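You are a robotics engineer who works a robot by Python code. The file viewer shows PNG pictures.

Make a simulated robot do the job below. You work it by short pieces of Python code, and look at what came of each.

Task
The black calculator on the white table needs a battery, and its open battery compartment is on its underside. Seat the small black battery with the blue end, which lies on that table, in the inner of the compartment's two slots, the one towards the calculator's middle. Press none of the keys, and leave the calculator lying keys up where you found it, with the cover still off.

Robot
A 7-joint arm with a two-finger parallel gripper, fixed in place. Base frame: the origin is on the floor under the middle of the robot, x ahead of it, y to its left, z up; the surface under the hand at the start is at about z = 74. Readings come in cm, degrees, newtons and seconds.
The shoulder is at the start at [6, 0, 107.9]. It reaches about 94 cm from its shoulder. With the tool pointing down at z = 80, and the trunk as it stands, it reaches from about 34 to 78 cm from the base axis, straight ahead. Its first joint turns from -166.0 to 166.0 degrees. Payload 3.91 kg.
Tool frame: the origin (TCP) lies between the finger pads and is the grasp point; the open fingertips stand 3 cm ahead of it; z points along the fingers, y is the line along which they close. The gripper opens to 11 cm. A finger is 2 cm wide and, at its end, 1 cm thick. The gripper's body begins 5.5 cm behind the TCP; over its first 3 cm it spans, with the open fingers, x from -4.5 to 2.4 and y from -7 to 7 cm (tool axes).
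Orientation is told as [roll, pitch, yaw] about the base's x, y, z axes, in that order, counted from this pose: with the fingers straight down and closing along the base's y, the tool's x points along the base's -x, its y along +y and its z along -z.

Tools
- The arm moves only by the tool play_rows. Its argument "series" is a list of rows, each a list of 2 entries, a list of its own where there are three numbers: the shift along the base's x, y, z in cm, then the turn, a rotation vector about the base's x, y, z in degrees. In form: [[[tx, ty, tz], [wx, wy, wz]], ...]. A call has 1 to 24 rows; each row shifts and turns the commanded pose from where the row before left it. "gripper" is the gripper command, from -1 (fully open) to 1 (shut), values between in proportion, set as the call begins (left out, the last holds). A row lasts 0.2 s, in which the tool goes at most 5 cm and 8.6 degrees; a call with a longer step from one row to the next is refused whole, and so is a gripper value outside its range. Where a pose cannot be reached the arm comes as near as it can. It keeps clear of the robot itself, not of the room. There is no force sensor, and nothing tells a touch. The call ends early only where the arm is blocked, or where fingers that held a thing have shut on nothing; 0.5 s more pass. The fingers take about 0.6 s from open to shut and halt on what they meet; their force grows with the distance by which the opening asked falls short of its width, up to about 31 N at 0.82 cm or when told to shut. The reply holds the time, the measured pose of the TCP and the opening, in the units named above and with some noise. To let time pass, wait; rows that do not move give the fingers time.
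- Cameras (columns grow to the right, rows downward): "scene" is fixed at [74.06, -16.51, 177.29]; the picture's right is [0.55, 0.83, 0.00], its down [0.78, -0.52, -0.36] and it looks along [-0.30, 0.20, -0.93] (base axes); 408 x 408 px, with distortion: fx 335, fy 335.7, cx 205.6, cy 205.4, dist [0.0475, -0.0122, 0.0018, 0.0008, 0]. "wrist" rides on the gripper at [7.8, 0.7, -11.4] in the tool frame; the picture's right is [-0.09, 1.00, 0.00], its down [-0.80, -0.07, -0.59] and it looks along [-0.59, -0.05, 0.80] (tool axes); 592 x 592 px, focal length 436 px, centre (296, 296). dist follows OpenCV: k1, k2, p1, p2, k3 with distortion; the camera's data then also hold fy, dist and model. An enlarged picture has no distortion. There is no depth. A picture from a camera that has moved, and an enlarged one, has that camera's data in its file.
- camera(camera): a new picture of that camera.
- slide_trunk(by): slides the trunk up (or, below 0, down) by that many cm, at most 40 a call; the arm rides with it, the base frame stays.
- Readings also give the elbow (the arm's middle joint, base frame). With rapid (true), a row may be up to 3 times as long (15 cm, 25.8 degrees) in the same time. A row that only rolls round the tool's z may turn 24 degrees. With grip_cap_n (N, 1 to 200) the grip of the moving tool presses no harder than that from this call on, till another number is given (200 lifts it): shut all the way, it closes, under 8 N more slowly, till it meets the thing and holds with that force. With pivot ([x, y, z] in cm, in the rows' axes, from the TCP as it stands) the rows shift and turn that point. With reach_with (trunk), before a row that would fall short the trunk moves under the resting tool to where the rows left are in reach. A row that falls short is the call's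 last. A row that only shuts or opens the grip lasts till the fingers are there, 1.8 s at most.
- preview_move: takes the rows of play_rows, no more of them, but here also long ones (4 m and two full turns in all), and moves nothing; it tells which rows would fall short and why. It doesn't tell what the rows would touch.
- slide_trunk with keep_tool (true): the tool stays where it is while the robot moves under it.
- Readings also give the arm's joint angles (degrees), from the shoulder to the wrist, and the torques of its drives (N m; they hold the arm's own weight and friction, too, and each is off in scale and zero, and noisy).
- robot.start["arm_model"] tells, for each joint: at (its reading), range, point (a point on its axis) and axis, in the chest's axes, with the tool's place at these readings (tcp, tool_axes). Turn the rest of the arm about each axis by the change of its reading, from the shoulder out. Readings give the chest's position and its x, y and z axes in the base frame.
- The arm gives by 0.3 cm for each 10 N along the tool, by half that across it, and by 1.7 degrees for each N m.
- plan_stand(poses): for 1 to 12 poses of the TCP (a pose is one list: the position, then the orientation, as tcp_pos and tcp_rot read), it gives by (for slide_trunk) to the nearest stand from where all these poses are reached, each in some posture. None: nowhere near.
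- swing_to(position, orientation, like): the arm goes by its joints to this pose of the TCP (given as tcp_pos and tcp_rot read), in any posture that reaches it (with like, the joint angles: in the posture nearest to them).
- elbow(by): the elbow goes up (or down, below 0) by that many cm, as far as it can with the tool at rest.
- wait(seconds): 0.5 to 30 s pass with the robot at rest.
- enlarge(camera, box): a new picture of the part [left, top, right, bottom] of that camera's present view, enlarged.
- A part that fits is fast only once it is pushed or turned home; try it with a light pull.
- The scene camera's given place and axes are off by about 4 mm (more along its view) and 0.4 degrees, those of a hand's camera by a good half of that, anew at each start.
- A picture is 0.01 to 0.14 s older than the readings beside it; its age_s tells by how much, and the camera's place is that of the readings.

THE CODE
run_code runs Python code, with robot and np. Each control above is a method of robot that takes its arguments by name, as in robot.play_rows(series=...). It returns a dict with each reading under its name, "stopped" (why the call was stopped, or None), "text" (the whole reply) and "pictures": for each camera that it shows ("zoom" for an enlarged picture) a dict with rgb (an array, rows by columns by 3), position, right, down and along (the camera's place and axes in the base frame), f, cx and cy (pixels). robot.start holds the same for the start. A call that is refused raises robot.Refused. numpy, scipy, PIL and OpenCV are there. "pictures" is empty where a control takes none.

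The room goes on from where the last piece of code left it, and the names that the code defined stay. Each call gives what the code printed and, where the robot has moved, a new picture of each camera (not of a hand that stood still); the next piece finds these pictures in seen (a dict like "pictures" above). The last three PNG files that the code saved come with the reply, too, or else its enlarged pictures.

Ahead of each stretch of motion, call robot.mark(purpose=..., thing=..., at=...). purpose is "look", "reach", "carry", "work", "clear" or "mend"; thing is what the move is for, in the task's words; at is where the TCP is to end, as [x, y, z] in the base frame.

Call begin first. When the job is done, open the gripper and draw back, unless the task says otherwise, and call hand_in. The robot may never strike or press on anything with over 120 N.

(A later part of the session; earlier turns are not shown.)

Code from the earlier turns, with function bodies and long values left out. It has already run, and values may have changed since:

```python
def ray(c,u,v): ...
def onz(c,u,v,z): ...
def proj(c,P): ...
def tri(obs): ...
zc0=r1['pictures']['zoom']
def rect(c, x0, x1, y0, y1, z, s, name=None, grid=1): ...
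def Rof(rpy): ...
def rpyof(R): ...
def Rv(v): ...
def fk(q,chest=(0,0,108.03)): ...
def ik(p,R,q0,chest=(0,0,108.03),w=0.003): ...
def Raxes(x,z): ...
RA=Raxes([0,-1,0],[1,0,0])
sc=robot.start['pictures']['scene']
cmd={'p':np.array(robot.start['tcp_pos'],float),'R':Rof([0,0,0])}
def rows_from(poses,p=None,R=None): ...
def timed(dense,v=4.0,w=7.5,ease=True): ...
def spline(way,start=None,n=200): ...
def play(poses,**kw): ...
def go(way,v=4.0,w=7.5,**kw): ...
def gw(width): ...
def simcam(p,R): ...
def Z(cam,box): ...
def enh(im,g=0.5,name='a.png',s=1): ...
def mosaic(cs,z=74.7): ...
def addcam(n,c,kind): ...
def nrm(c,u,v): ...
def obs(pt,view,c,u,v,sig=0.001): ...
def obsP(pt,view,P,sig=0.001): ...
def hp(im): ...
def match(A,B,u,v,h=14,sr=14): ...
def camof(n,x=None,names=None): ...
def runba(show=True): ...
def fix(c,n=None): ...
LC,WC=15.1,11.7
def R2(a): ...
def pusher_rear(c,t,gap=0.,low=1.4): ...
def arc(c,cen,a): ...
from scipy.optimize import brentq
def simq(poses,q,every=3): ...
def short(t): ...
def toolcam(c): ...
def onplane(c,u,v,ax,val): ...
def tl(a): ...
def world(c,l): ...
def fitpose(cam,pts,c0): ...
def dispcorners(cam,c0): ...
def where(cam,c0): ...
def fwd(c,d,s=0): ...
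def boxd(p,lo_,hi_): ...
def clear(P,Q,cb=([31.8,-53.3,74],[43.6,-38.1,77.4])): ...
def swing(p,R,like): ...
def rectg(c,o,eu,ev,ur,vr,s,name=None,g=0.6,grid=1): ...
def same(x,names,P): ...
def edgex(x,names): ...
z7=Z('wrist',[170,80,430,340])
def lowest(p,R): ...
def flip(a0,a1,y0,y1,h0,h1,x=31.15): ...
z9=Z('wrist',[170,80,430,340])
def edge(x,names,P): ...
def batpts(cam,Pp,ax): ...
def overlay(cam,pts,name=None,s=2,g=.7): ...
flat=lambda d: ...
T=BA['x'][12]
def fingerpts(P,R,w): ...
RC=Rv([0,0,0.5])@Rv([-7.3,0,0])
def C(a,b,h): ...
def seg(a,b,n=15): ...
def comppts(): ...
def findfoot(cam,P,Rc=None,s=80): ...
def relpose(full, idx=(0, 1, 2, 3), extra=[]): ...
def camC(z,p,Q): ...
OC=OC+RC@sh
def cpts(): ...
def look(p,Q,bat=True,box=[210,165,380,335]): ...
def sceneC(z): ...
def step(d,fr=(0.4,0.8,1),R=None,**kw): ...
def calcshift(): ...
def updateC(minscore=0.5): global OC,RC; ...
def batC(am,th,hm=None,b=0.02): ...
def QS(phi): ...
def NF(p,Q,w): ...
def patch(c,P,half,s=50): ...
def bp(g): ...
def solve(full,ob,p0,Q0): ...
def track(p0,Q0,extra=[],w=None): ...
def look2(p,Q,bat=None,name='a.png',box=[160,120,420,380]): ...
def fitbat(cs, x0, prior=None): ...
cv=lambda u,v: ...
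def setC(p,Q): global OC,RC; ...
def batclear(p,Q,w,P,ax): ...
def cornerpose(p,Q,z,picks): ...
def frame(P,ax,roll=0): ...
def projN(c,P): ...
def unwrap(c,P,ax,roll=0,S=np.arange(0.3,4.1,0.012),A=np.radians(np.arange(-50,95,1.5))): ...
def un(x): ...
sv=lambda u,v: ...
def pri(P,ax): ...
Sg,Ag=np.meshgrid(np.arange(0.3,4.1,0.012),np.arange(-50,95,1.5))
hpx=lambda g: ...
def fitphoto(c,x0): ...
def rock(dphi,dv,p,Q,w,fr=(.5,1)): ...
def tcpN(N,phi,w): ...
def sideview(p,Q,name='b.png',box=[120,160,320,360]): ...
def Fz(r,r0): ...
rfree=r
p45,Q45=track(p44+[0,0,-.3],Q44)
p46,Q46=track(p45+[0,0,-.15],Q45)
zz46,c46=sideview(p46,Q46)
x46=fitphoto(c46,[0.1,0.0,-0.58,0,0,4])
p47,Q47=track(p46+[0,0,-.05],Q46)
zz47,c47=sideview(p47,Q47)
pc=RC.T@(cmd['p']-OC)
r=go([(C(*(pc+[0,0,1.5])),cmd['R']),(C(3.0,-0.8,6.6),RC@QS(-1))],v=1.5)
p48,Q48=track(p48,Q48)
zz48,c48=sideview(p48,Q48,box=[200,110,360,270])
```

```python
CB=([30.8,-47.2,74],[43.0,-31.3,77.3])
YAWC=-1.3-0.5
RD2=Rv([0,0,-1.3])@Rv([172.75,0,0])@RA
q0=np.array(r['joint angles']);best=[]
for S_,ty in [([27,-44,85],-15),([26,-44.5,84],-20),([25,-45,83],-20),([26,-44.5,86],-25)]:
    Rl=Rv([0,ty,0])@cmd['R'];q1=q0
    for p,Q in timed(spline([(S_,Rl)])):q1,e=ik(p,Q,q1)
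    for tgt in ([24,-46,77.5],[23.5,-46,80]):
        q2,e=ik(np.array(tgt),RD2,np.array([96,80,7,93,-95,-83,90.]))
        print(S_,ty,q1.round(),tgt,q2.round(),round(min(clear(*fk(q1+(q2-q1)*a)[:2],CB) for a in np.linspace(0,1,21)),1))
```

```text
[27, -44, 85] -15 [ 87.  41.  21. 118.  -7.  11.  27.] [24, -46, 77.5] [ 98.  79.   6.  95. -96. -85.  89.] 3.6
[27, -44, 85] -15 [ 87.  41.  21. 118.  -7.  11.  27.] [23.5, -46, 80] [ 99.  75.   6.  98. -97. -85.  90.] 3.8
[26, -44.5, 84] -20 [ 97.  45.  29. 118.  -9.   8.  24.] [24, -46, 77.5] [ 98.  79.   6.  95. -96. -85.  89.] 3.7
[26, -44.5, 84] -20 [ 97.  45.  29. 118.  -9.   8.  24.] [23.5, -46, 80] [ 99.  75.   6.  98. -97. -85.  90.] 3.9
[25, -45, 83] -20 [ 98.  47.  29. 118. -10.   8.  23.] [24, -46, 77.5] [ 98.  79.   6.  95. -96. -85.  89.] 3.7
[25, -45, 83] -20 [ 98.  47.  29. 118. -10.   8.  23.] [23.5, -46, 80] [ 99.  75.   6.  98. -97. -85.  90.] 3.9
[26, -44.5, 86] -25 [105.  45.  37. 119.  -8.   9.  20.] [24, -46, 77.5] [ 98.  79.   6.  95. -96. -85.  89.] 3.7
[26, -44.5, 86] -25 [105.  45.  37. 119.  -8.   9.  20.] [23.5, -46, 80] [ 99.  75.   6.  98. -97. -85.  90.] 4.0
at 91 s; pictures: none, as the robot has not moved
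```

```python
robot.mark(purpose='reach',thing='the black calculator',at=[31.0,-45.9,75.55])
way=[((33,-43.3,84.8),Rv([0,-7,0])@cmd['R']),((26.5,-44.3,84.5),Rv([0,-15,0])@cmd['R'])]
print(robot.preview_move(series=rows_from([(np.array(a),b) for a,b in way]))['text'])
r=go(way,v=3,gripper=gw(5.6),grip_cap_n=31)
q1=np.array(r['joint angles']);tgt=np.array([24,-45.9,77.3]);q2,e=ik(tgt,RD2,np.array([96,80,7,93,-95,-83,90.]))
cl=min(clear(*fk(q1+(q2-q1)*a)[:2],CB) for a in np.linspace(0,1,21));print(q2,cl)
if cl>2.5:
    r=swing(tgt,RD2,q2);updateC()
    zs50=Z('scene',[38,234,108,304]);enh(zs50['rgb'],.65,'a.png',2);enh(Z('scene',[52,264,80,292])['rgb'],.6,'b.png',2)
    z50=Z('wrist',[150,0,400,250]);rectg(fix(z50),[30.9,0,0],[0,-1,0],[0,0,1],(38,48),(78,72),100,'c.png')
```

```text
every row is in reach
clock: 93.1
tcp_pos: [26.56, -44.1, 84.54]
tcp_rot: [16.2, -6.6, -93.3]
grip_width: 5.61
joint angles: [87.1, 41.5, 20.7, 117.8, -4.0, 10.7, 23.5]
joint torques: [0.26, -17.61, 1.8, -2.93, 0.15, 0.01, -0.12]
elbow: [8.84, -27.78, 133.94]
joints allow a turn about the tool's z of: [210.0, -260.0]
trunk travel left (down, up): [-52.4, 8.6]
chest position: [-0.02, -0.04, 107.87]
chest axes: [[1.0, 0.0, 0.0005], [0.0, 1.0, 0.0003], [-0.0005, -0.0003, 1.0]]
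cmd [ 26.5 -44.3  84.5] [ 16.1   -6.71 -93.17]
[ 98.19  79.07   5.91  95.07 -96.35 -84.86  89.25] 3.722817168605004
clock: 95.9
tcp_pos: [24.03, -45.92, 77.35]
tcp_rot: [90.1, -7.4, -91.5]
grip_width: 5.61
joint angles: [97.3, 78.9, 4.7, 95.2, -95.5, -86.0, 88.9]
joint torques: [0.46, -21.41, 1.2, -0.66, 0.17, -1.07, 0.05]
elbow: [1.58, -37.52, 111.6]
trunk travel left (down, up): [-52.4, 8.6]
chest position: [0.02, -0.03, 107.92]
chest axes: [[1.0, 0.0, 0.0001], [0.0, 1.0, 0.0001], [-0.0001, -0.0001, 1.0]]
feet shift [(array([ 0.11, -0.12,  0.  ]), 0.71), (array([ 0.11, -0.07,  0.  ]), 0.69), (array([ 0.04, -0.12,  0.  ]), 0.7), (array([ 0.01, -0.08,  0.  ]), 0.67)]
feet shift [(array([-0.01, -0.  ,  0.  ]), 0.7), (array([-0.03,  0.  ,  0.  ]), 0.68), (array([-0.01,  0.  ,  0.  ]), 0.69), (array([-0.04,  0.02, -0.  ]), 0.68)]
OC [ 36.97 -42.28  76.46] [-7.3   0.   -0.91]
at 96 s; pictures: scene, wrist, a.png, b.png, c.png
```

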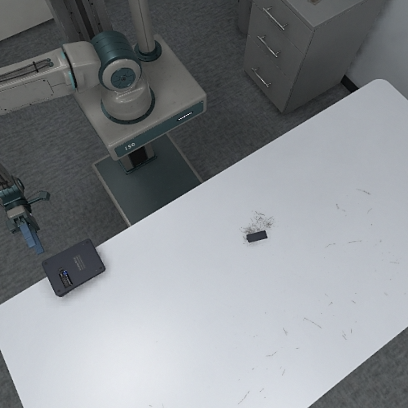

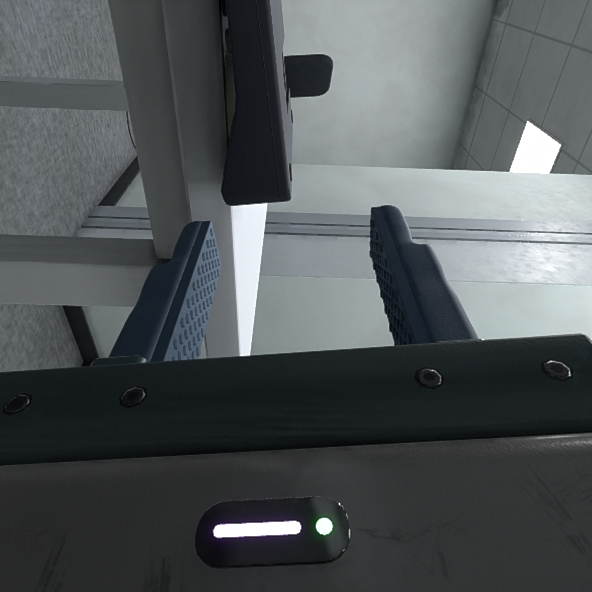

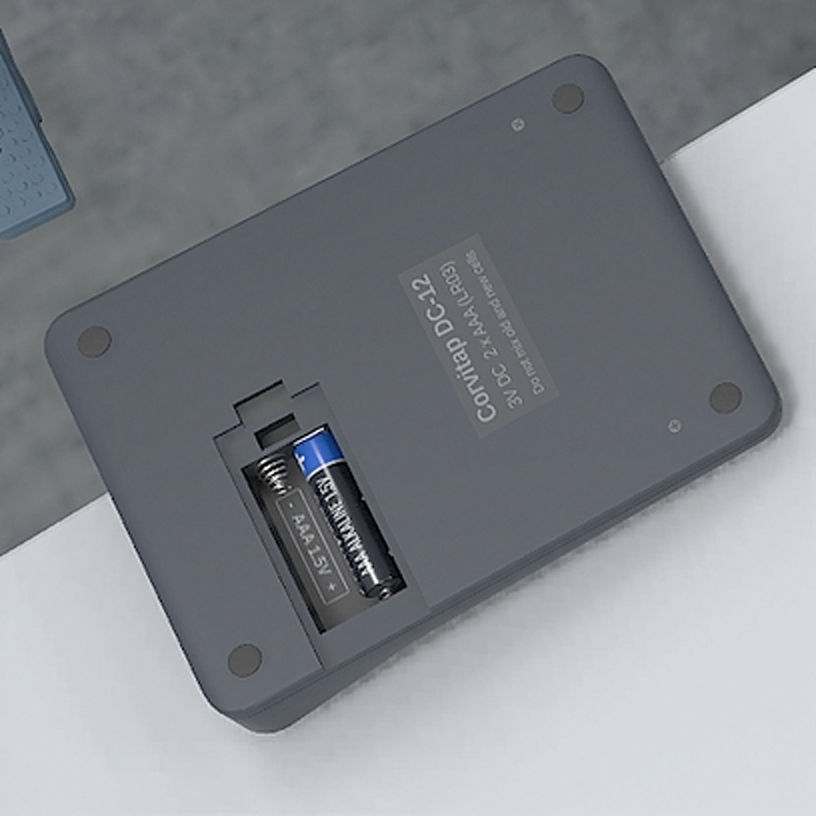

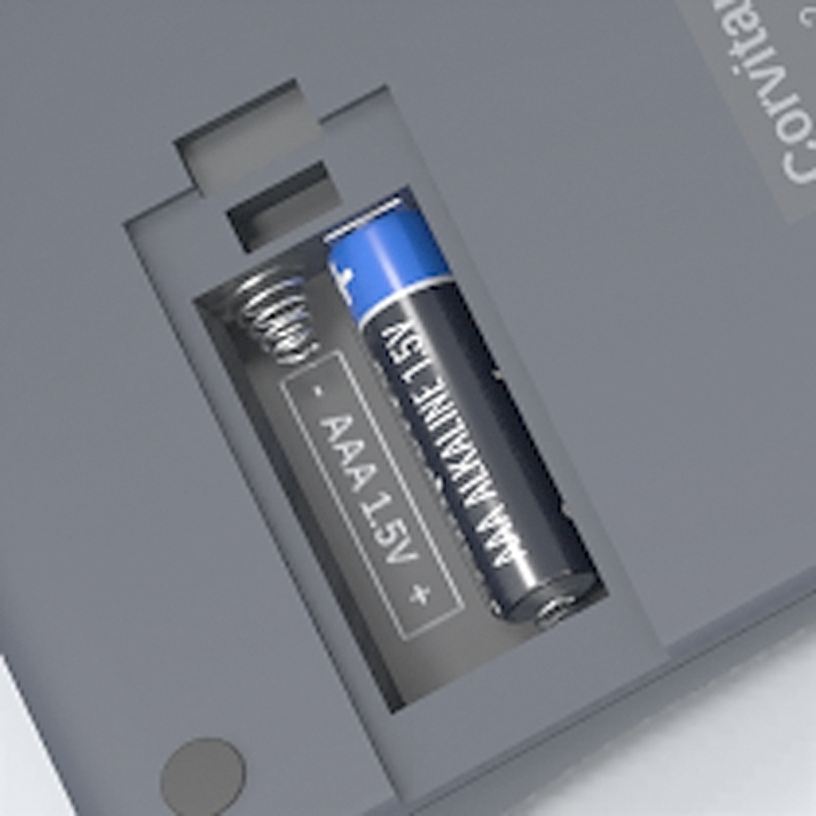

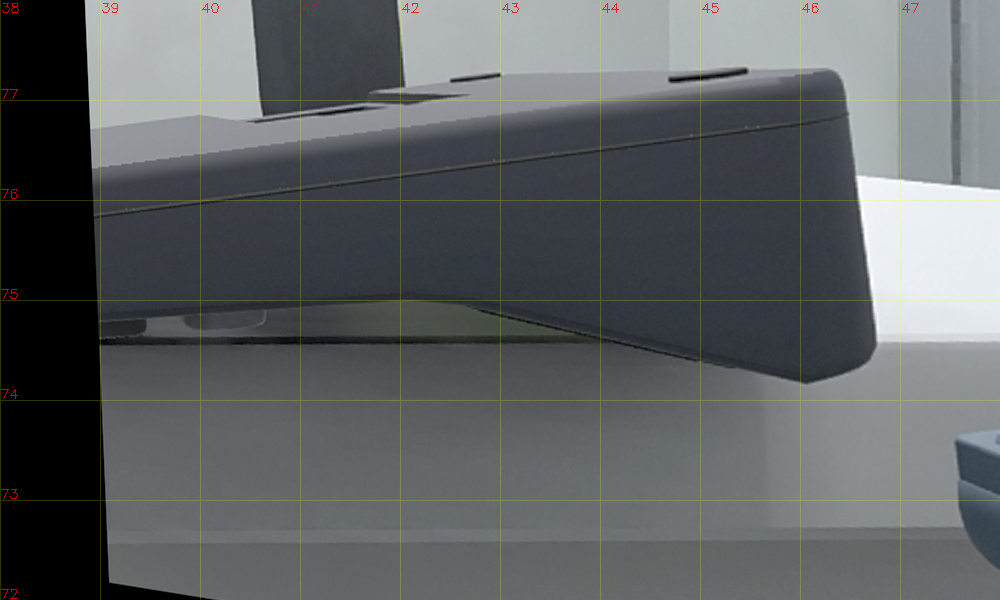

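```python
RD3=Rv([0,0,-1.1])@Rv([172.75,0,0])@RA;G3=np.array([30.62,-45.92,75.57])
r=go([((26.6,-45.85,75.8),RD3),(G3,RD3)],v=1.5)
z51=Z('wrist',[170,80,430,340]);rectg(toolcam(z51),[0,0,0.35],[-1,0,0],[0,1,0],(-6,2),(-3,3),100,'a.png');rectg(toolcam(z9),[0,0,0.35],[-1,0,0],[0,1,0],(-6,2),(-3,3),100,'b.png');
```

```text
clock: 97.6
tcp_pos: [30.67, -45.87, 75.56]
tcp_rot: [90.1, -7.5, -91.3]
grip_width: 5.61
joint angles: [91.8, 81.8, 8.3, 92.5, -90.2, -81.8, 88.3]
joint torques: [1.06, -21.98, 2.1, -0.79, 0.2, -0.97, -0.08]
elbow: [5.59, -38.25, 109.36]
joints allow a turn about the tool's z of: [80.0, -260.0]
trunk travel left (down, up): [-52.4, 8.6]
chest position: [0.03, -0.04, 107.92]
chest axes: [[1.0, 0.0, 0.0], [0.0, 1.0, 0.0002], [0.0, -0.0002, 1.0]]
cmd [ 30.62 -45.92  75.57] [ 90.    -7.25 -91.1 ]
at 98 s; pictures: scene, wrist, a.png, b.png
```

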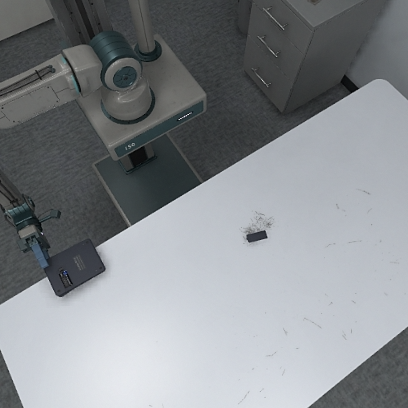

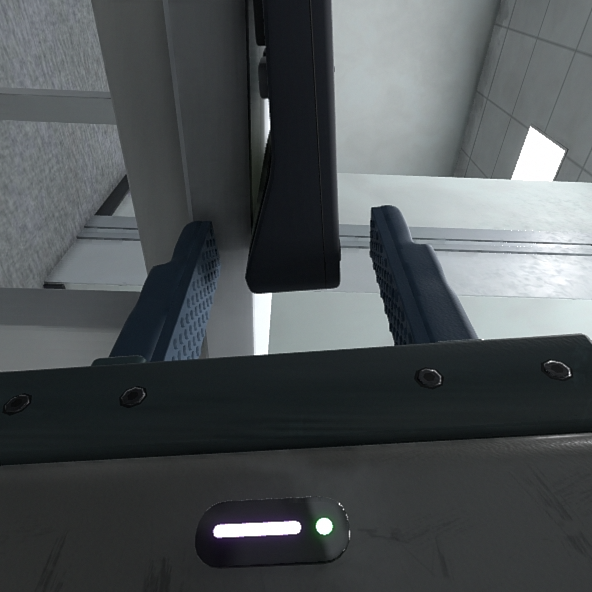

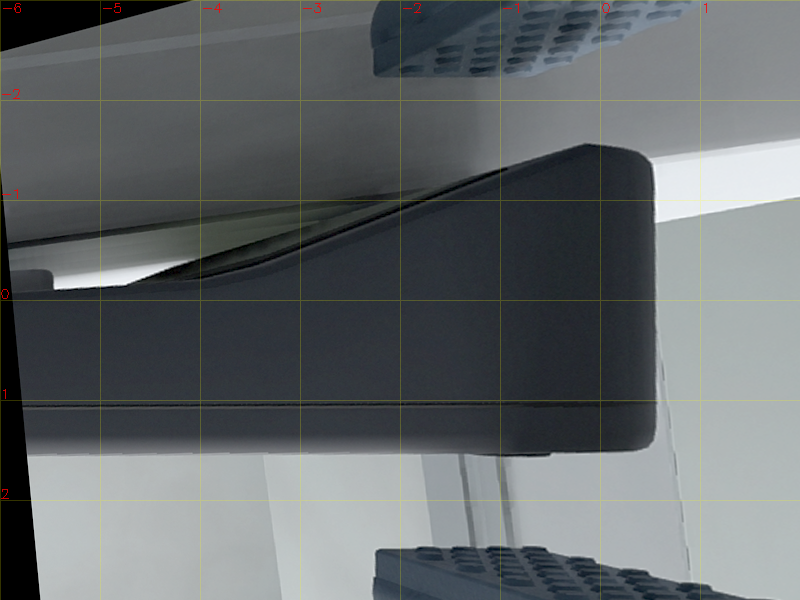

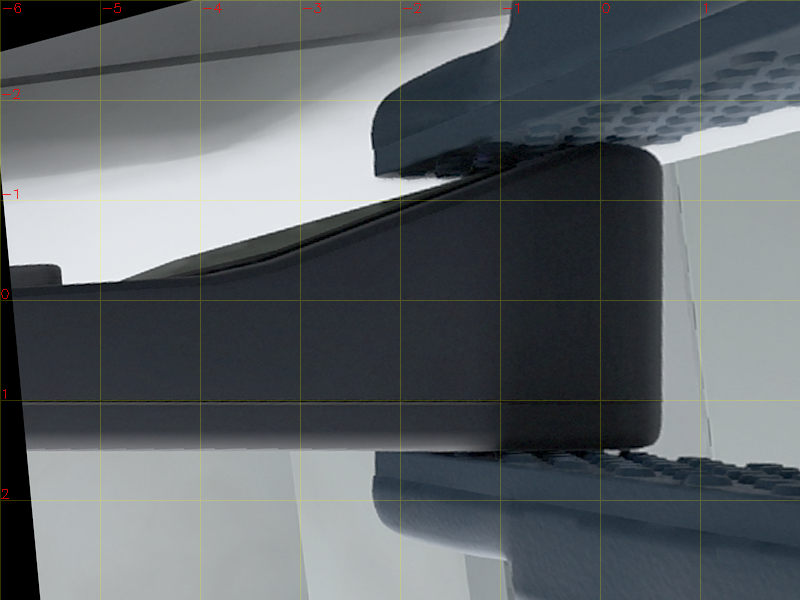

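```python
RD4=Rv([0,0,-1.1])@Rv([173.4,0,0])@RA
r=play([(G3+[0,0,0.06],RD4)]);r=play([(cmd['p'],RD4)],gripper=1,grip_cap_n=31)
robot.mark(purpose='carry',thing='the black calculator',at=[31.25,-38.8,75.6])
if 3.0<r['grip_width']<3.3:
    r=go([(G3+[0,0,3],RD4)],v=1.5)
    z52=Z('wrist',[170,80,430,340]);rectg(toolcam(z52),[0,0,0.35],[-1,0,0],[0,1,0],(-6,2),(-3,3),100,'a.png')
```

```text
clock: 98.0
tcp_pos: [30.66, -45.89, 75.56]
tcp_rot: [89.9, -6.7, -91.3]
grip_width: 5.61
joint angles: [91.8, 81.8, 8.2, 92.5, -90.1, -81.7, 89.0]
joint torques: [0.76, -22.09, 1.9, -0.49, 0.28, -0.92, -0.05]
elbow: [5.59, -38.25, 109.36]
joints allow a turn about the tool's z of: [80.0, -260.0]
trunk travel left (down, up): [-52.4, 8.6]
chest position: [0.03, -0.04, 107.92]
chest axes: [[1.0, 0.0, 0.0], [0.0, 1.0, 0.0002], [0.0, -0.0002, 1.0]]
cmd [ 30.62 -45.92  75.63] [ 90.   -6.6 -91.1]
clock: 98.9
tcp_pos: [30.62, -45.87, 75.55]
tcp_rot: [89.9, -6.6, -91.3]
grip_width: 3.17
joint angles: [91.8, 81.8, 8.2, 92.5, -90.2, -81.8, 89.1]
joint torques: [0.93, -21.83, 1.73, -0.93, 0.21, -0.98, -0.08]
elbow: [5.59, -38.25, 109.36]
joints allow a turn about the tool's z of: [80.0, -260.0]
trunk travel left (down, up): [-52.4, 8.6]
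chest position: [0.03, -0.03, 107.92]
chest axes: [[1.0, 0.0, 0.0], [0.0, 1.0, 0.0001], [0.0, -0.0001, 1.0]]
cmd [ 30.62 -45.92  75.63] [ 90.   -6.6 -91.1]
clock: 99.8
tcp_pos: [30.49, -46.05, 78.5]
tcp_rot: [89.7, -6.8, -91.3]
grip_width: 3.16
joint angles: [92.0, 77.4, 8.2, 96.4, -89.8, -81.6, 89.5]
joint torques: [1.1, -22.53, 2.12, -0.92, 0.24, -1.43, 0.03]
elbow: [5.05, -37.89, 112.63]
joints allow a turn about the tool's z of: [80.0, -260.0]
trunk travel left (down, up): [-52.4, 8.6]
chest position: [0.03, -0.05, 107.92]
chest axes: [[1.0, 0.0, 0.0], [0.0, 1.0, 0.0003], [0.0, -0.0003, 1.0]]
cmd [ 30.62 -45.92  78.57] [ 90.   -6.6 -91.1]
at 100 s; pictures: scene, wrist, a.png
```

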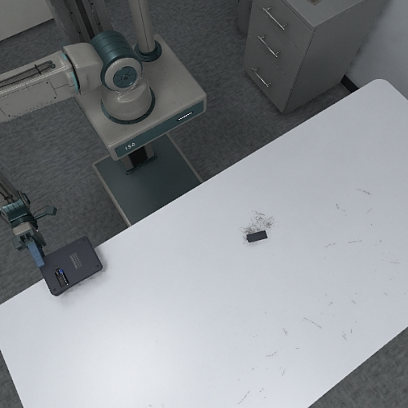

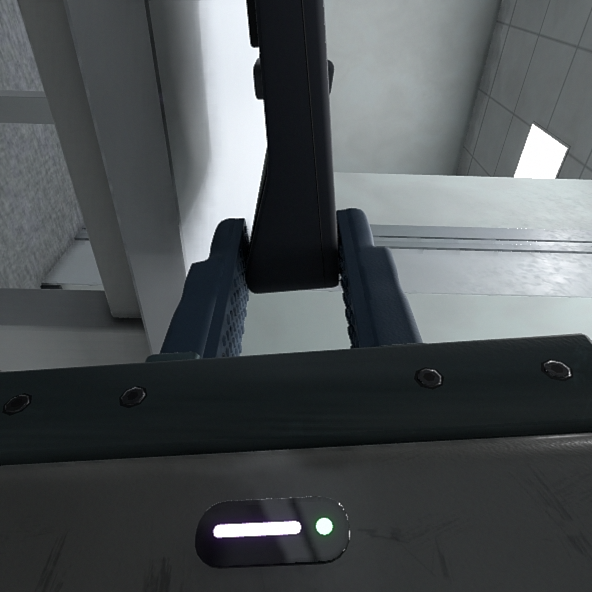

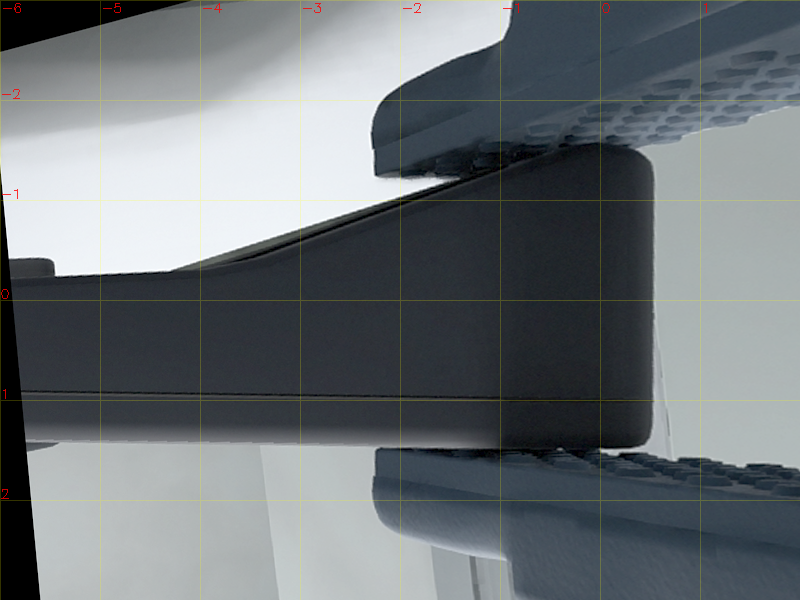

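```python
dn=flip(173.4,0,cmd['p'][1],-38.8,cmd['p'][2]-T-1.62,2.2)
dn=[(np.r_[30.62+(31.2-30.62)*s,p[1:]],Rv([0,0,-1.1*(1-s)])@R) for (p,R),s in zip(dn,np.linspace(0,1,len(dn)))]
poses=timed(dn,v=3,w=8.0);print(len(poses),round(min(lowest(*p) for p in poses),1),robot.preview_move(series=rows_from(poses[:24]))['text'])
r=play(poses)
z53=Z('wrist',[170,80,430,340]);rectg(toolcam(z53),[0,0,0.35],[-1,0,0],[0,1,0],(-6,2),(-3,3),100,'a.png')
enh(Z('wrist',[230,0,450,220])['rgb'],.6,'b.png',1.5)
```

```text
24 2.0 every row is in reach
clock: 105.1
tcp_pos: [31.23, -38.79, 77.86]
tcp_rot: [-89.9, -0.1, 89.9]
grip_width: 3.16
joint angles: [90.8, 77.0, 8.0, 107.7, -88.3, -82.1, -94.8]
joint torques: [1.08, -21.62, 2.5, 0.85, 0.0, -1.32, -0.21]
elbow: [6.02, -37.9, 113.02]
joints allow a turn about the tool's z of: [260.0, -80.0]
trunk travel left (down, up): [-52.4, 8.6]
chest position: [-0.02, 0.03, 108.01]
chest axes: [[1.0, 0.0, 0.0], [0.0, 1.0, 0.0003], [0.0, -0.0003, 1.0]]
cmd [ 31.2  -38.8   77.79] [-90.   0.  90.]
at 105 s; pictures: scene, wrist, a.png, b.png
```

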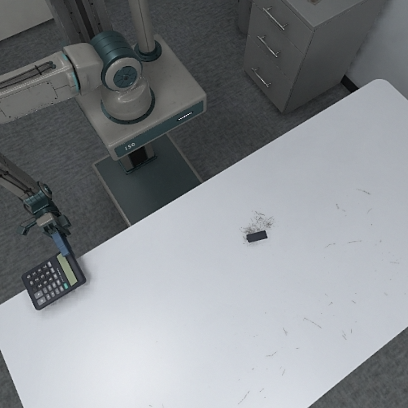

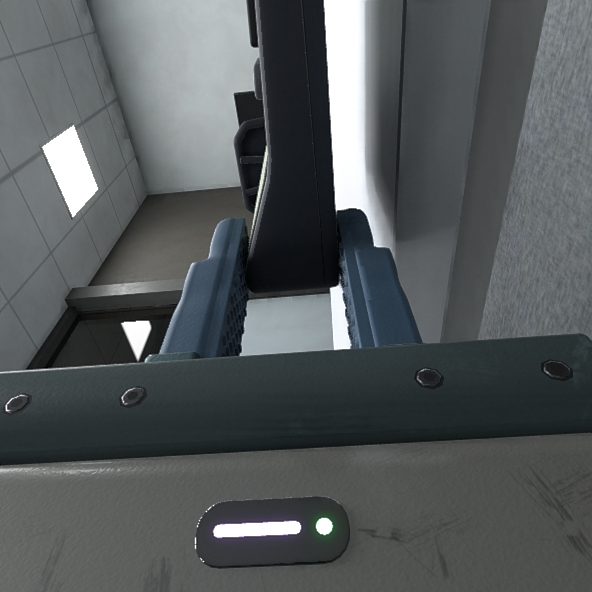

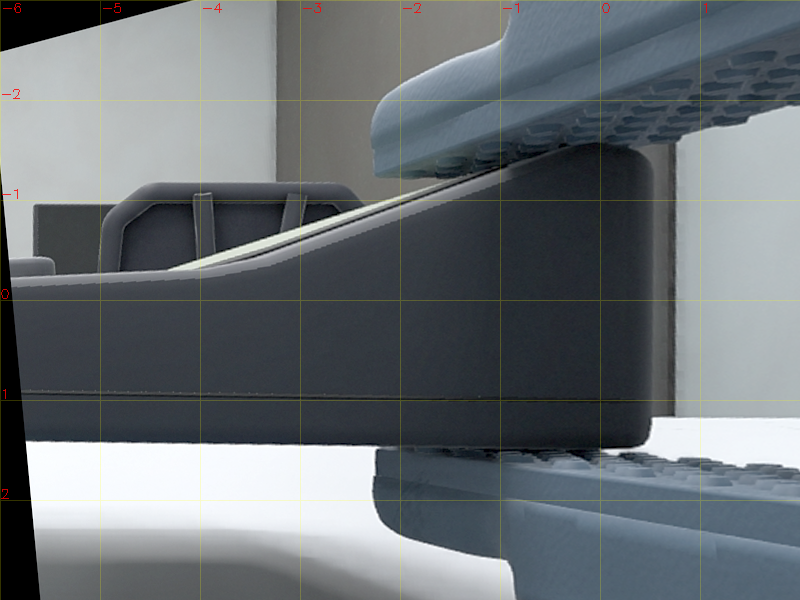

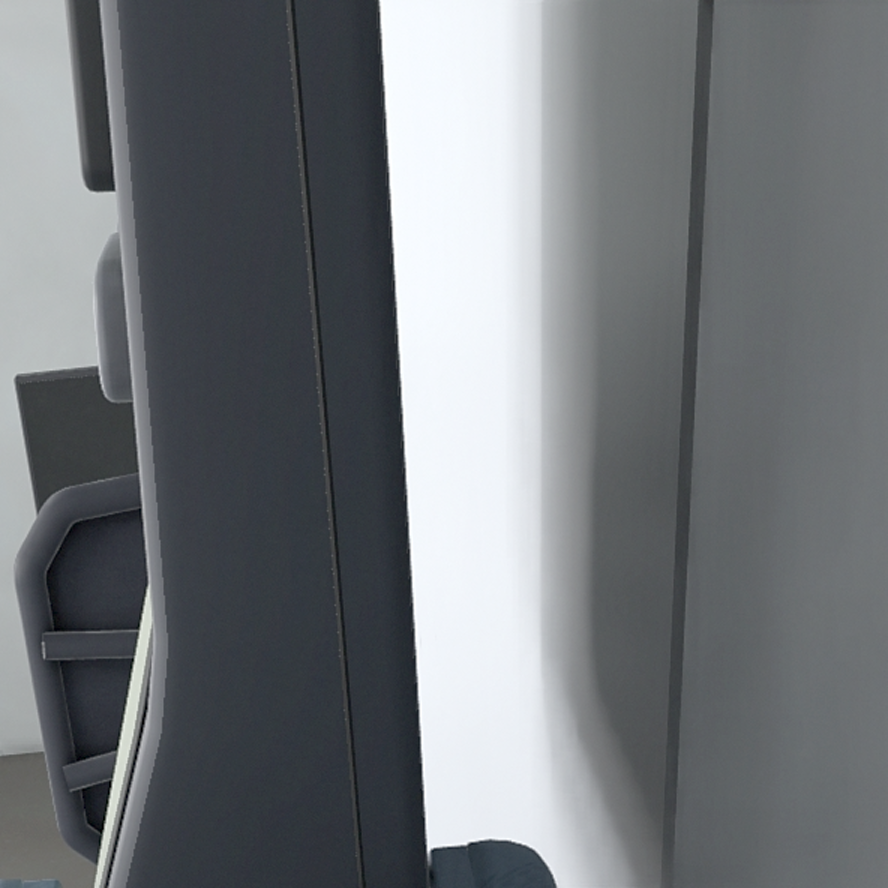

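```python
RE=Rv([0.7,0,0])@RA;G4=np.array([31.25,-38.8,75.56]);rh=r
r=play([(G4+[0,0,h],RE) for h in (1.5,0.8,0.35,0.1,0)])
print('dq6',r['joint torques'][5]-rh['joint torques'][5])
z54=Z('wrist',[170,80,430,340]);rectg(toolcam(z54),[0,0,0.35],[-1,0,0],[0,1,0],(-6,2),(-3,3),100,'a.png');rectg(toolcam(z7),[0,0,0.35],[-1,0,0],[0,1,0],(-6,2),(-3,3),100,'b.png');
```

```text
clock: 106.3
tcp_pos: [31.23, -38.84, 75.65]
tcp_rot: [-90.3, -0.6, 89.9]
grip_width: 3.16
joint angles: [90.6, 80.7, 7.8, 104.4, -88.6, -82.7, -94.5]
joint torques: [1.57, -20.6, 2.26, 0.7, -0.06, -0.98, -0.13]
elbow: [6.16, -38.07, 110.49]
joints allow a turn about the tool's z of: [260.0, -80.0]
trunk travel left (down, up): [-52.4, 8.6]
chest position: [-0.02, 0.03, 108.01]
chest axes: [[1.0, 0.0, 0.0], [0.0, 1.0, 0.0002], [0.0, -0.0002, 1.0]]
cmd [ 31.25 -38.8   75.56] [-90.   -0.7  90. ]
dq6 0.3400000000000001
at 106 s; pictures: scene, wrist, a.png, b.png
```

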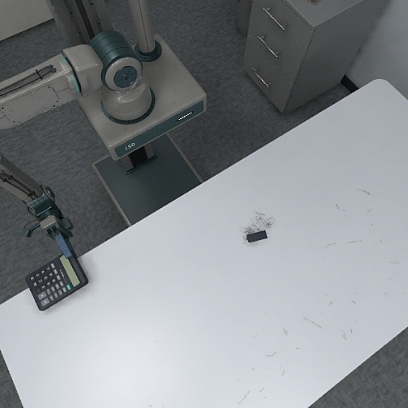

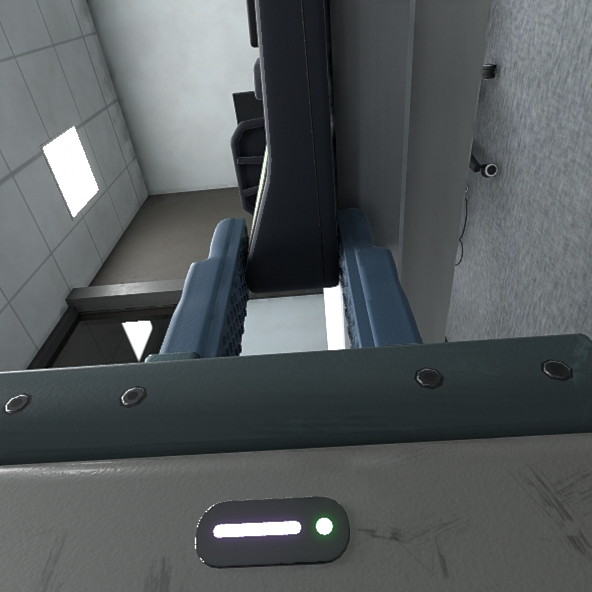

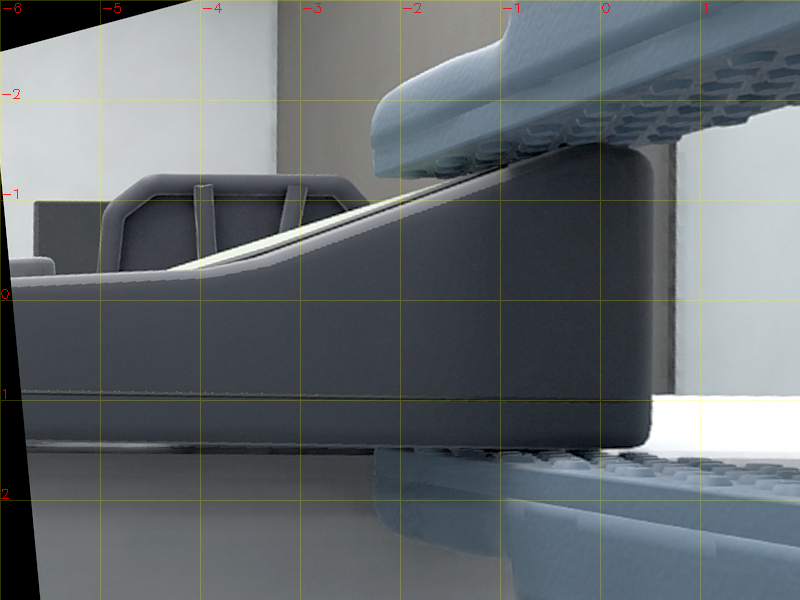

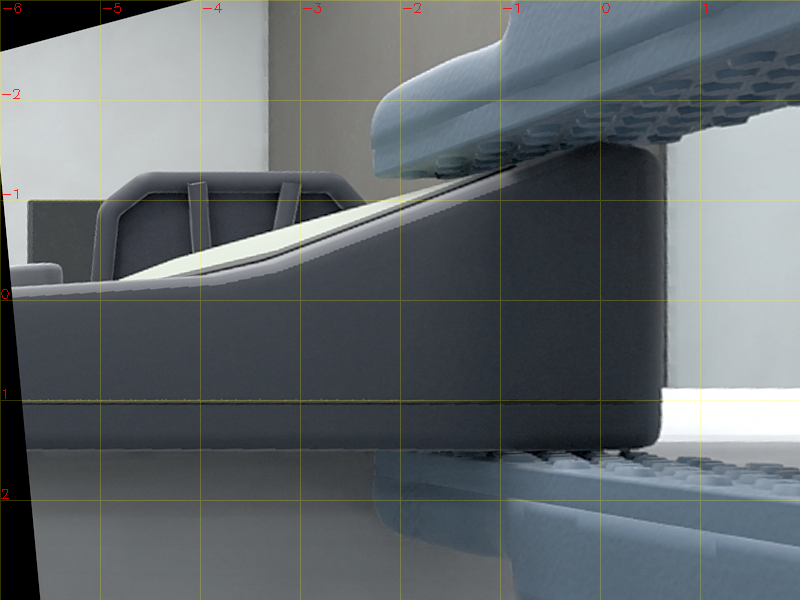

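```python
r=play([(G4+[0,0,-0.08],RE)])
robot.mark(purpose='clear',thing='the black calculator',at=[26,-42,87])
r=play([(cmd['p'],RE)],gripper=gw(5.5))
Rl=Rv([0,15,0])@RA
way=[((27.2,-38.8,75.7),RE),((25.6,-39.8,80),Rv([0,5,0])@RA),((26,-42,87),Rl)]
poses=timed(spline(way),v=2.5);print([p[0].round(1).tolist() for p in poses])
r=play(poses,gripper=gw(7.0),grip_cap_n=200)
zs55=Z('scene',[18,240,96,318]);c4,e=where(zs55,np.array([37.5,-45.5,90]));print(c4,e)
def pusher_front(c,gap=0.,low=0.35,t=0):
    xy=c[:2]+R2(c[2])@[-(LC/2+1.0+gap),0];return np.r_[xy,T+low+3.04],Rof([0,t,c[2]])
CB=([31.5,-53.2,74],[43.5,-37.8,77.3]);q1=np.array(r['joint angles'])
for tgt in ([36.5,-55.5,82],[36,-55.5,85],[35,-55.5,88]):
    q2,e=ik(np.array(tgt),Rof([0,0,90]),np.array([80,60,25,85,-25,50,-135.]))
    print(tgt,q2.round(),round(e,2),[round(clear(*fk(q1+(q2-q1)*a)[:2],CB),1) for a in np.linspace(0,1,11)])
```

```text
clock: 106.8
tcp_pos: [31.35, -38.93, 75.54]
tcp_rot: [-90.5, -0.5, 89.9]
grip_width: 3.16
joint angles: [90.6, 80.9, 7.8, 104.2, -88.6, -82.8, -94.5]
joint torques: [1.34, -19.8, 1.52, 0.32, 0.0, -0.69, -0.23]
elbow: [6.05, -38.03, 110.23]
joints allow a turn about the tool's z of: [260.0, -80.0]
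trunk travel left (down, up): [-52.4, 8.6]
chest position: [-0.03, 0.04, 108.01]
chest axes: [[1.0, 0.0, 0.0001], [0.0, 1.0, 0.0001], [-0.0001, -0.0001, 1.0]]
cmd [ 31.25 -38.8   75.48] [-90.   -0.7  90. ]
clock: 107.4
tcp_pos: [31.34, -38.95, 75.54]
tcp_rot: [-90.0, -1.0, 90.0]
grip_width: 5.48
joint angles: [90.6, 80.6, 7.7, 104.4, -88.5, -82.5, -94.2]
joint torques: [0.76, -21.18, 1.36, 1.36, 0.06, -0.87, -0.21]
elbow: [6.39, -38.11, 110.56]
joints allow a turn about the tool's z of: [260.0, -80.0]
trunk travel left (down, up): [-52.4, 8.6]
chest position: [-0.02, 0.04, 108.01]
chest axes: [[1.0, 0.0, 0.0], [0.0, 1.0, 0.0001], [0.0, -0.0001, 1.0]]
cmd [ 31.25 -38.8   75.48] [-90.   -0.7  90. ]
[[30.5, -38.8, 75.5], [28.8, -38.8, 75.5], [26.7, -38.9, 76.1], [25.9, -39.3, 78.2], [25.6, -39.9, 80.3], [25.6, -40.5, 82.5], [25.7, -41.2, 84.7], [25.9, -41.7, 86.3], [26.0, -42.0, 87.0]]
clock: 109.7
tcp_pos: [25.91, -41.81, 87.01]
tcp_rot: [-75.0, 0.2, 89.8]
grip_width: 6.96
joint angles: [89.2, 55.3, -0.6, 117.1, -91.4, -75.5, -82.4]
joint torques: [0.86, -19.33, 0.52, -0.97, 0.26, -0.95, -0.1]
elbow: [6.16, -33.55, 126.37]
joints allow a turn about the tool's z of: [250.0, -90.0]
trunk travel left (down, up): [-52.4, 8.6]
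chest position: [-0.03, 0.03, 108.01]
chest axes: [[1.0, 0.0, 0.0001], [0.0, 1.0, 0.0002], [-0.0001, -0.0002, 1.0]]
cmd [ 26. -42.  87.] [-75.   0.  90.]
[ 37.47 -45.64  89.31] 0.7170615129205089
[36.5, -55.5, 82] [  74.   63.   24.   72.  -28.   51. -135.] 0.0 [np.float64(5.9), np.float64(3.4), np.float64(2.9), np.float64(4.2), np.float64(5.1), np.float64(4.5), np.float64(3.6), np.float64(3.1), np.float64(3.1), np.float64(3.6), np.float64(2.1)]
[36, -55.5, 85] [  75.   60.   25.   73.  -27.   53. -135.] 0.0 [np.float64(5.9), np.float64(3.5), np.float64(3.1), np.float64(4.5), np.float64(5.9), np.float64(5.8), np.float64(5.2), np.float64(5.1), np.float64(5.4), np.float64(5.7), np.float64(4.9)]
[35, -55.5, 88] [  77.   57.   26.   75.  -26.   54. -136.] 0.0 [np.float64(5.9), np.float64(3.7), np.float64(3.3), np.float64(5.0), np.float64(6.8), np.float64(7.1), np.float64(6.8), np.float64(7.0), np.float64(7.6), np.float64(7.5), np.float64(7.8)]
at 110 s; pictures: scene, wrist, 385_zoom.png
```

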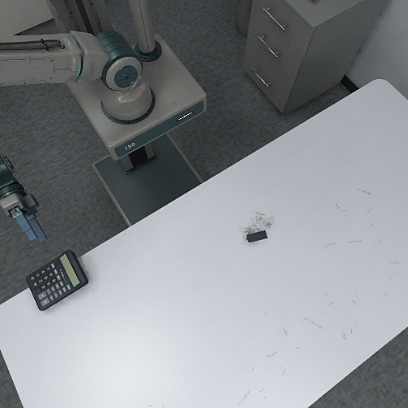

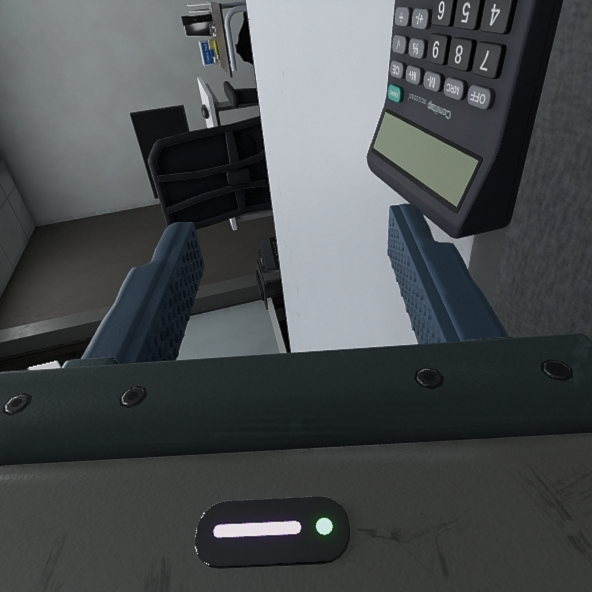

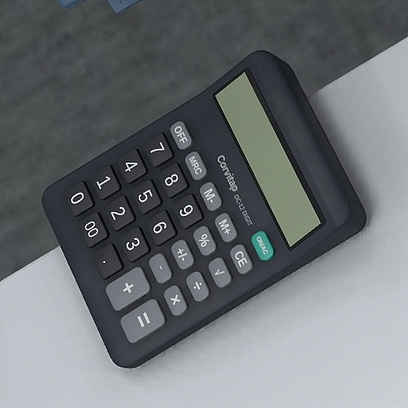

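```python
HOME,e=where(zc0,np.array([71.8,-22.4,-2.3]));print('HOME',HOME,e)
pp,RR=pusher_front(c4,0.8)
robot.mark(purpose='reach',thing='the black calculator',at=pp.round(1).tolist())
tgt=np.array([36.5,-55.4,84.]);q2,e=ik(tgt,RR,np.array([80,60,25,85,-25,50,-135.]))
cl=min(clear(*fk(q1+(q2-q1)*a)[:2],CB) for a in np.linspace(0,1,31));print(cl)
if cl>2.6:
    r=swing(tgt,RR,q2)
    r=go([(pp+[0,0,2.5],RR),(pp,RR)],v=2)
    def plan(c):
        def endy(R):
            e=arc(c,[0.5,-R],HOME[2]-c[2]);return (R2(-HOME[2])@(e[:2]-HOME[:2]))
        R=brentq(lambda R:endy(R)[1],-100,400);return R,endy(R)[0]
    Rr,d=plan(c4);print(Rr,d)
    print(robot.preview_move(series=rows_from([pusher_front(arc(c4,[0.5,-Rr],a)) for a in np.linspace(0,HOME[2]-c4[2],10)]+[pusher_front(HOME)]))['text'])
```

```text
HOME [ 71.73 -22.4   -2.23] 0.6937619464218585
2.978987881963544
clock: 113.1
tcp_pos: [36.46, -55.41, 84.02]
tcp_rot: [0.0, -0.2, 89.3]
grip_width: 6.96
joint angles: [74.9, 61.0, 24.6, 72.4, -27.3, 52.4, -134.1]
joint torques: [0.63, -24.03, 2.84, -4.6, 0.07, 0.11, -0.04]
elbow: [16.84, -33.49, 122.98]
trunk travel left (down, up): [-52.4, 8.6]
chest position: [-0.05, -0.05, 107.91]
chest axes: [[1.0, 0.0, 0.0], [0.0, 1.0, 0.0], [0.0, 0.0, 1.0]]
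clock: 114.6
tcp_pos: [37.34, -55.09, 77.49]
tcp_rot: [0.1, -0.1, 89.3]
grip_width: 6.96
joint angles: [72.8, 67.6, 22.7, 70.1, -28.8, 47.8, -132.7]
joint torques: [0.88, -25.59, 2.63, -4.68, 0.02, 0.07, -0.05]
elbow: [18.19, -34.6, 119.1]
joints allow a turn about the tool's z of: [350.0, -50.0]
trunk travel left (down, up): [-52.4, 8.6]
chest position: [-0.05, -0.07, 107.91]
chest axes: [[1.0, 0.0, 0.0], [0.0, 1.0, 0.0002], [0.0, -0.0002, 1.0]]
cmd [ 37.36 -54.99  77.36] [ 0.    0.   89.31]
23.420871972701363 -10.434172271689745
every row is in reach
at 115 s; pictures: scene, wrist
```

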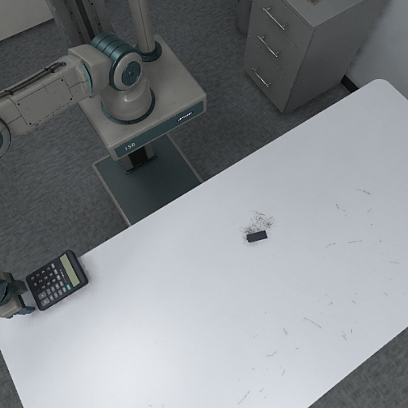

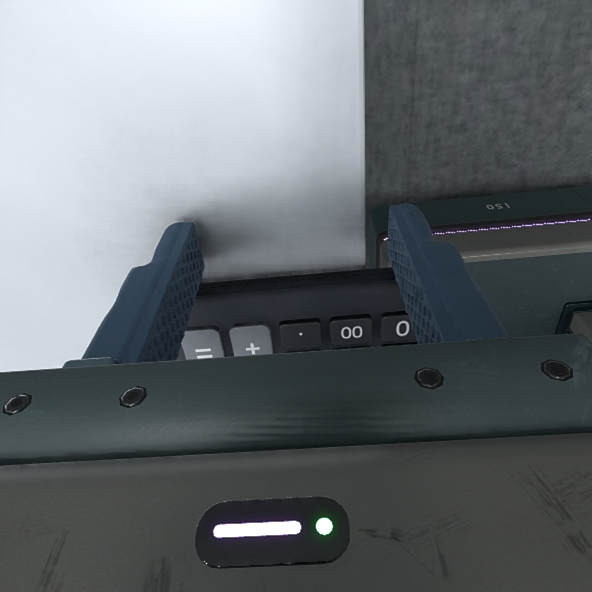

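```python
def scenepose(c0):
    u,v=proj(fix(sc),world(c0,np.array([0,0,2.])));z=Z('scene',[int(u-42),int(v-42),int(u+42),int(v+42)]);return where(z,c0)
robot.mark(purpose='work',thing='the black calculator',at=pusher_front(HOME)[0].round(1).tolist())
cs=[arc(c4,[0.5,-Rr],a) for a in np.linspace(0,-28,50)]
r=play([pusher_front(c4,0.4),pusher_front(c4,0)]+timed([pusher_front(c) for c in cs],v=1.4))
c5,e=scenepose(cs[-1]);print(cs[-1],c5,e,'tcp local',R2(-c5[2])@(np.array(r['tcp_pos'][:2])-c5[:2]))
```

```text
clock: 117.7
tcp_pos: [36.21, -41.96, 77.33]
tcp_rot: [-0.2, 0.1, 61.2]
grip_width: 6.96
joint angles: [63.7, 54.1, 12.5, 100.4, -22.3, 27.7, -97.6]
joint torques: [1.63, -21.48, 1.22, -3.16, 0.18, 0.23, -0.02]
elbow: [21.29, -29.19, 126.95]
joints allow a turn about the tool's z of: [340.0, -100.0]
trunk travel left (down, up): [-52.4, 8.6]
chest position: [-0.05, -0.07, 107.91]
chest axes: [[1.0, 0.0, 0.0], [0.0, 1.0, 0.0002], [0.0, -0.0002, 1.0]]
cmd [ 36.01 -42.11  77.36] [ 0.    0.   61.31]
[ 40.11 -34.61  61.31] [ 37.97 -32.24  82.91] 0.5431446452528803 tcp local [-9.87  0.55]
at 118 s; pictures: scene, wrist, 392_zoom.png
```

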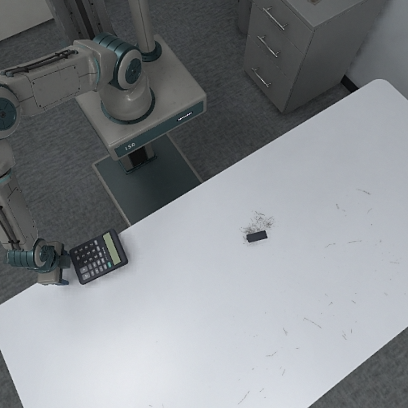

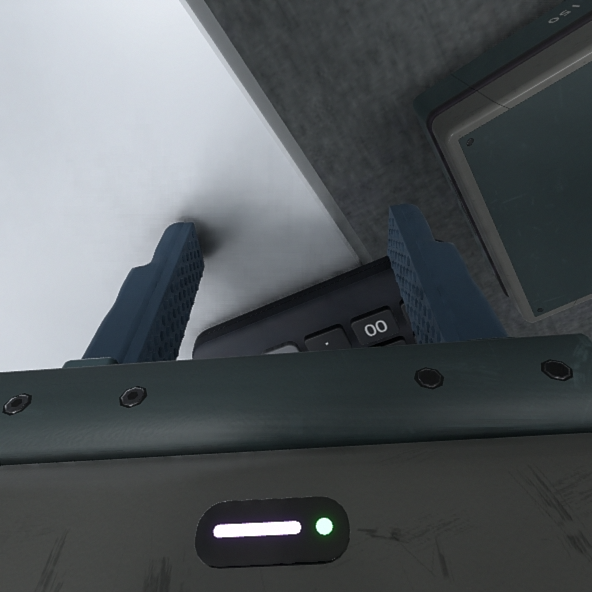

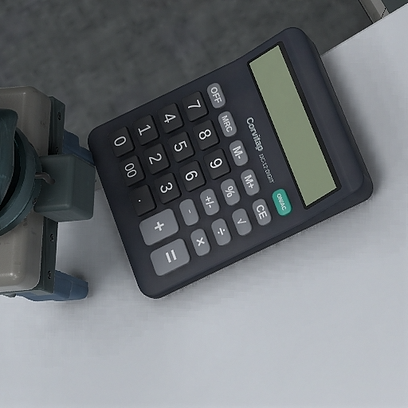

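```python
print([world(c5,np.array([x,4.7,0]))[:2] for x in (6.4,-6.4)])
def pusher_side(c,t,corner_h,ahead,xo=0.3):
    # 'ahead': how far the fingertips' leading corner stands past the calculator's side line
    R=Rof([0,-t,c[2]-90]);K=np.r_[c[:2]+R2(c[2])@[xo,WC/2-ahead],T+corner_h];return K-R@[-1,0,3.03],R
cS=np.array([39.65,-32.3,90.]);c5s=c5.copy()
W0=pusher_side(c5,40,-0.48,-0.6)
way=[((35.2,-43.0,80),Rof([0,-3,57])),((30,-38,81),Rof([0,-20,25])),(W0[0]+[-0.3,0,2],W0[1]),W0]
rest=[pusher_side(c5,40,-0.48,0.38),pusher_side(cS,40,-0.15,0.38),pusher_side(cS,20,0.9,-0.5),pusher_side(cS,0,0.35,-0.2)]+[pusher_side(arc(cS,[-14,0],a),0,0.35,0) for a in(0,-15,-30)]
print(W0[0],robot.preview_move(series=rows_from(timed(spline(way),v=4,w=9)+rest))['text'])
simq(timed(spline(way))+rest,np.array(r['joint angles']),2);
```

```text
[array([ 34.1, -25.3]), array([ 32.52, -38.01])]
[ 28.92 -30.81  75.17] every row is in reach
[ 35.69 -42.57  78.64] [ 66.  53.  14. 100. -21.  30. -99.] 0.0 [ 20. -29. 128.]
[ 33.64 -42.43  80.52] [ 74.  51.  18. 103. -14.  30. -98.] 0.0 [ 16. -30. 129.]
[ 31.2  -40.07  80.93] [ 82.  49.  23. 110.  -6.  25. -96.] 0.0 [ 12. -31. 130.]
[ 29.81 -37.39  80.97] [ 91.  49.  29. 118.   1.  17. -94.] 0.0 [  7. -31. 130.]
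[ 29.05 -33.78  80.12] [103.  54.  38. 128.   4.   2. -93.] 0.0 [  1. -32. 128.]
[ 28.64 -31.01  78.04] [113.  65.  43. 136.   2. -15. -91.] 0.0 [ -6. -34. 122.]
[ 28.92 -30.81  75.17] [115.  72.  42. 135.  -0. -20. -91.] 0.0 [ -7. -35. 117.]
[ 31.47 -32.    75.5 ] [110.  71.  43. 129.  -0. -12. -92.] 0.0 [ -4. -35. 118.]
[ 32.6  -32.    77.35] [ 47.  47.  -4. 121.  13.  13. -63.] 0.0 [ 27. -22. 131.]
[ 36.73 -30.71  77.35] [ 39.  48.  -8. 117.  21.  16. -49.] 0.0 [ 30. -20. 131.]
[ 40.87 -30.49  77.35] [ 31.  50. -12. 111.  27.  21. -35.] 0.0 [ 33. -17. 129.]
at 118 s; pictures: scene, wrist
```

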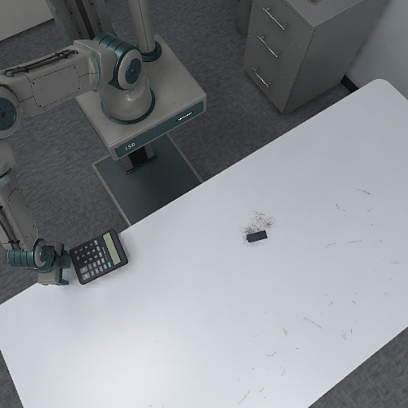

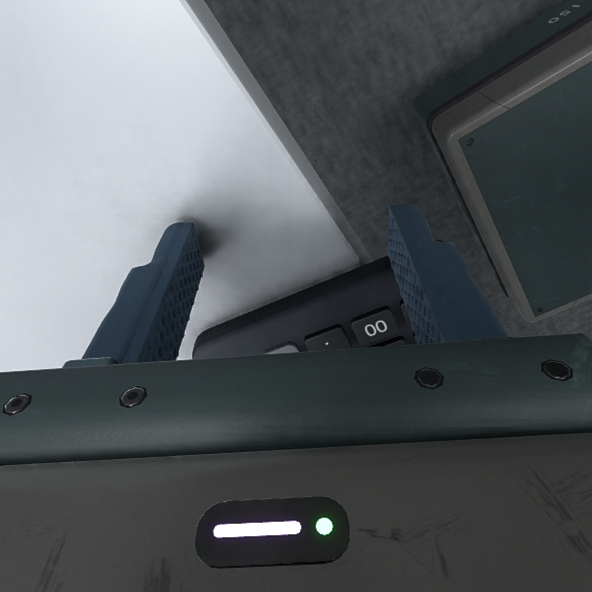

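```python
def clear2(P,Q,c,w):
    m=9
    for h in [[sx,sy*(w/2+t),z] for sx in(-1,1) for sy in (-1,1) for t in(0,1.2) for z in (3.03,1.5,0,-3)]+[[sx,sy*7,-5.5] for sx in (-4.5,2.4) for sy in (-1,0,1)]+[[10.5,sy*3,-10] for sy in (-1,1)]:
        X=P+Q@h;l=np.r_[R2(-c[2])@(X[:2]-c[:2]),X[2]-T]
        m=min(m,boxd(l,[-7.55,-5.85,0],[3,5.85,2.1]),boxd(l,[3,-5.85,0],[7.55,5.85,3.3]),boxd(X,[34.6,-66,60],[104,90,T]))
    return round(float(m),2)
way=[((35.3,-43.2,79.3),Rof([0,-2,59])),((30,-39,81),Rof([0,-20,27])),(W0[0]+[-0.9,0,2],W0[1]),W0]
poses=timed(spline(way),v=2.5,w=8);print([clear2(*p,c5,7) for p in poses],robot.preview_move(series=rows_from(poses))['text'])
robot.mark(purpose='mend',thing='the black calculator',at=pusher_side(cS,40,-0.15,0.38)[0].round(1).tolist())
if min(clear2(*p,c5,7) for p in poses[1:])>0.45:
    r=play(poses);print(scenepose(c5))
```

```text
[0.19, 0.77, 0.98, 1.53, 2.07, 2.59, 2.89, 2.23, 1.65, 1.66, 1.15, 1.42, 0.95, 0.77] every row is in reach
clock: 121.0
tcp_pos: [28.72, -30.72, 75.26]
tcp_rot: [-0.2, -40.1, -7.1]
grip_width: 6.96
joint angles: [115.8, 73.1, 43.4, 134.8, 3.2, -20.1, -95.5]
joint torques: [0.65, -16.63, 5.31, 3.03, -0.18, 0.34, -0.12]
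elbow: [-7.52, -34.64, 116.51]
joints allow a turn about the tool's z of: [180.0, -220.0]
trunk travel left (down, up): [-52.4, 8.6]
chest position: [-0.02, -0.04, 107.98]
chest axes: [[1.0, 0.0, 0.0003], [0.0, 1.0, 0.0001], [-0.0003, -0.0001, 1.0]]
cmd [ 28.92 -30.81  75.17] [  0.   -40.    -7.09]
(array([ 38.  , -32.17,  83.1 ]), np.float64(0.5879208587618905))
at 121 s; pictures: scene, wrist, 398_zoom.png
```

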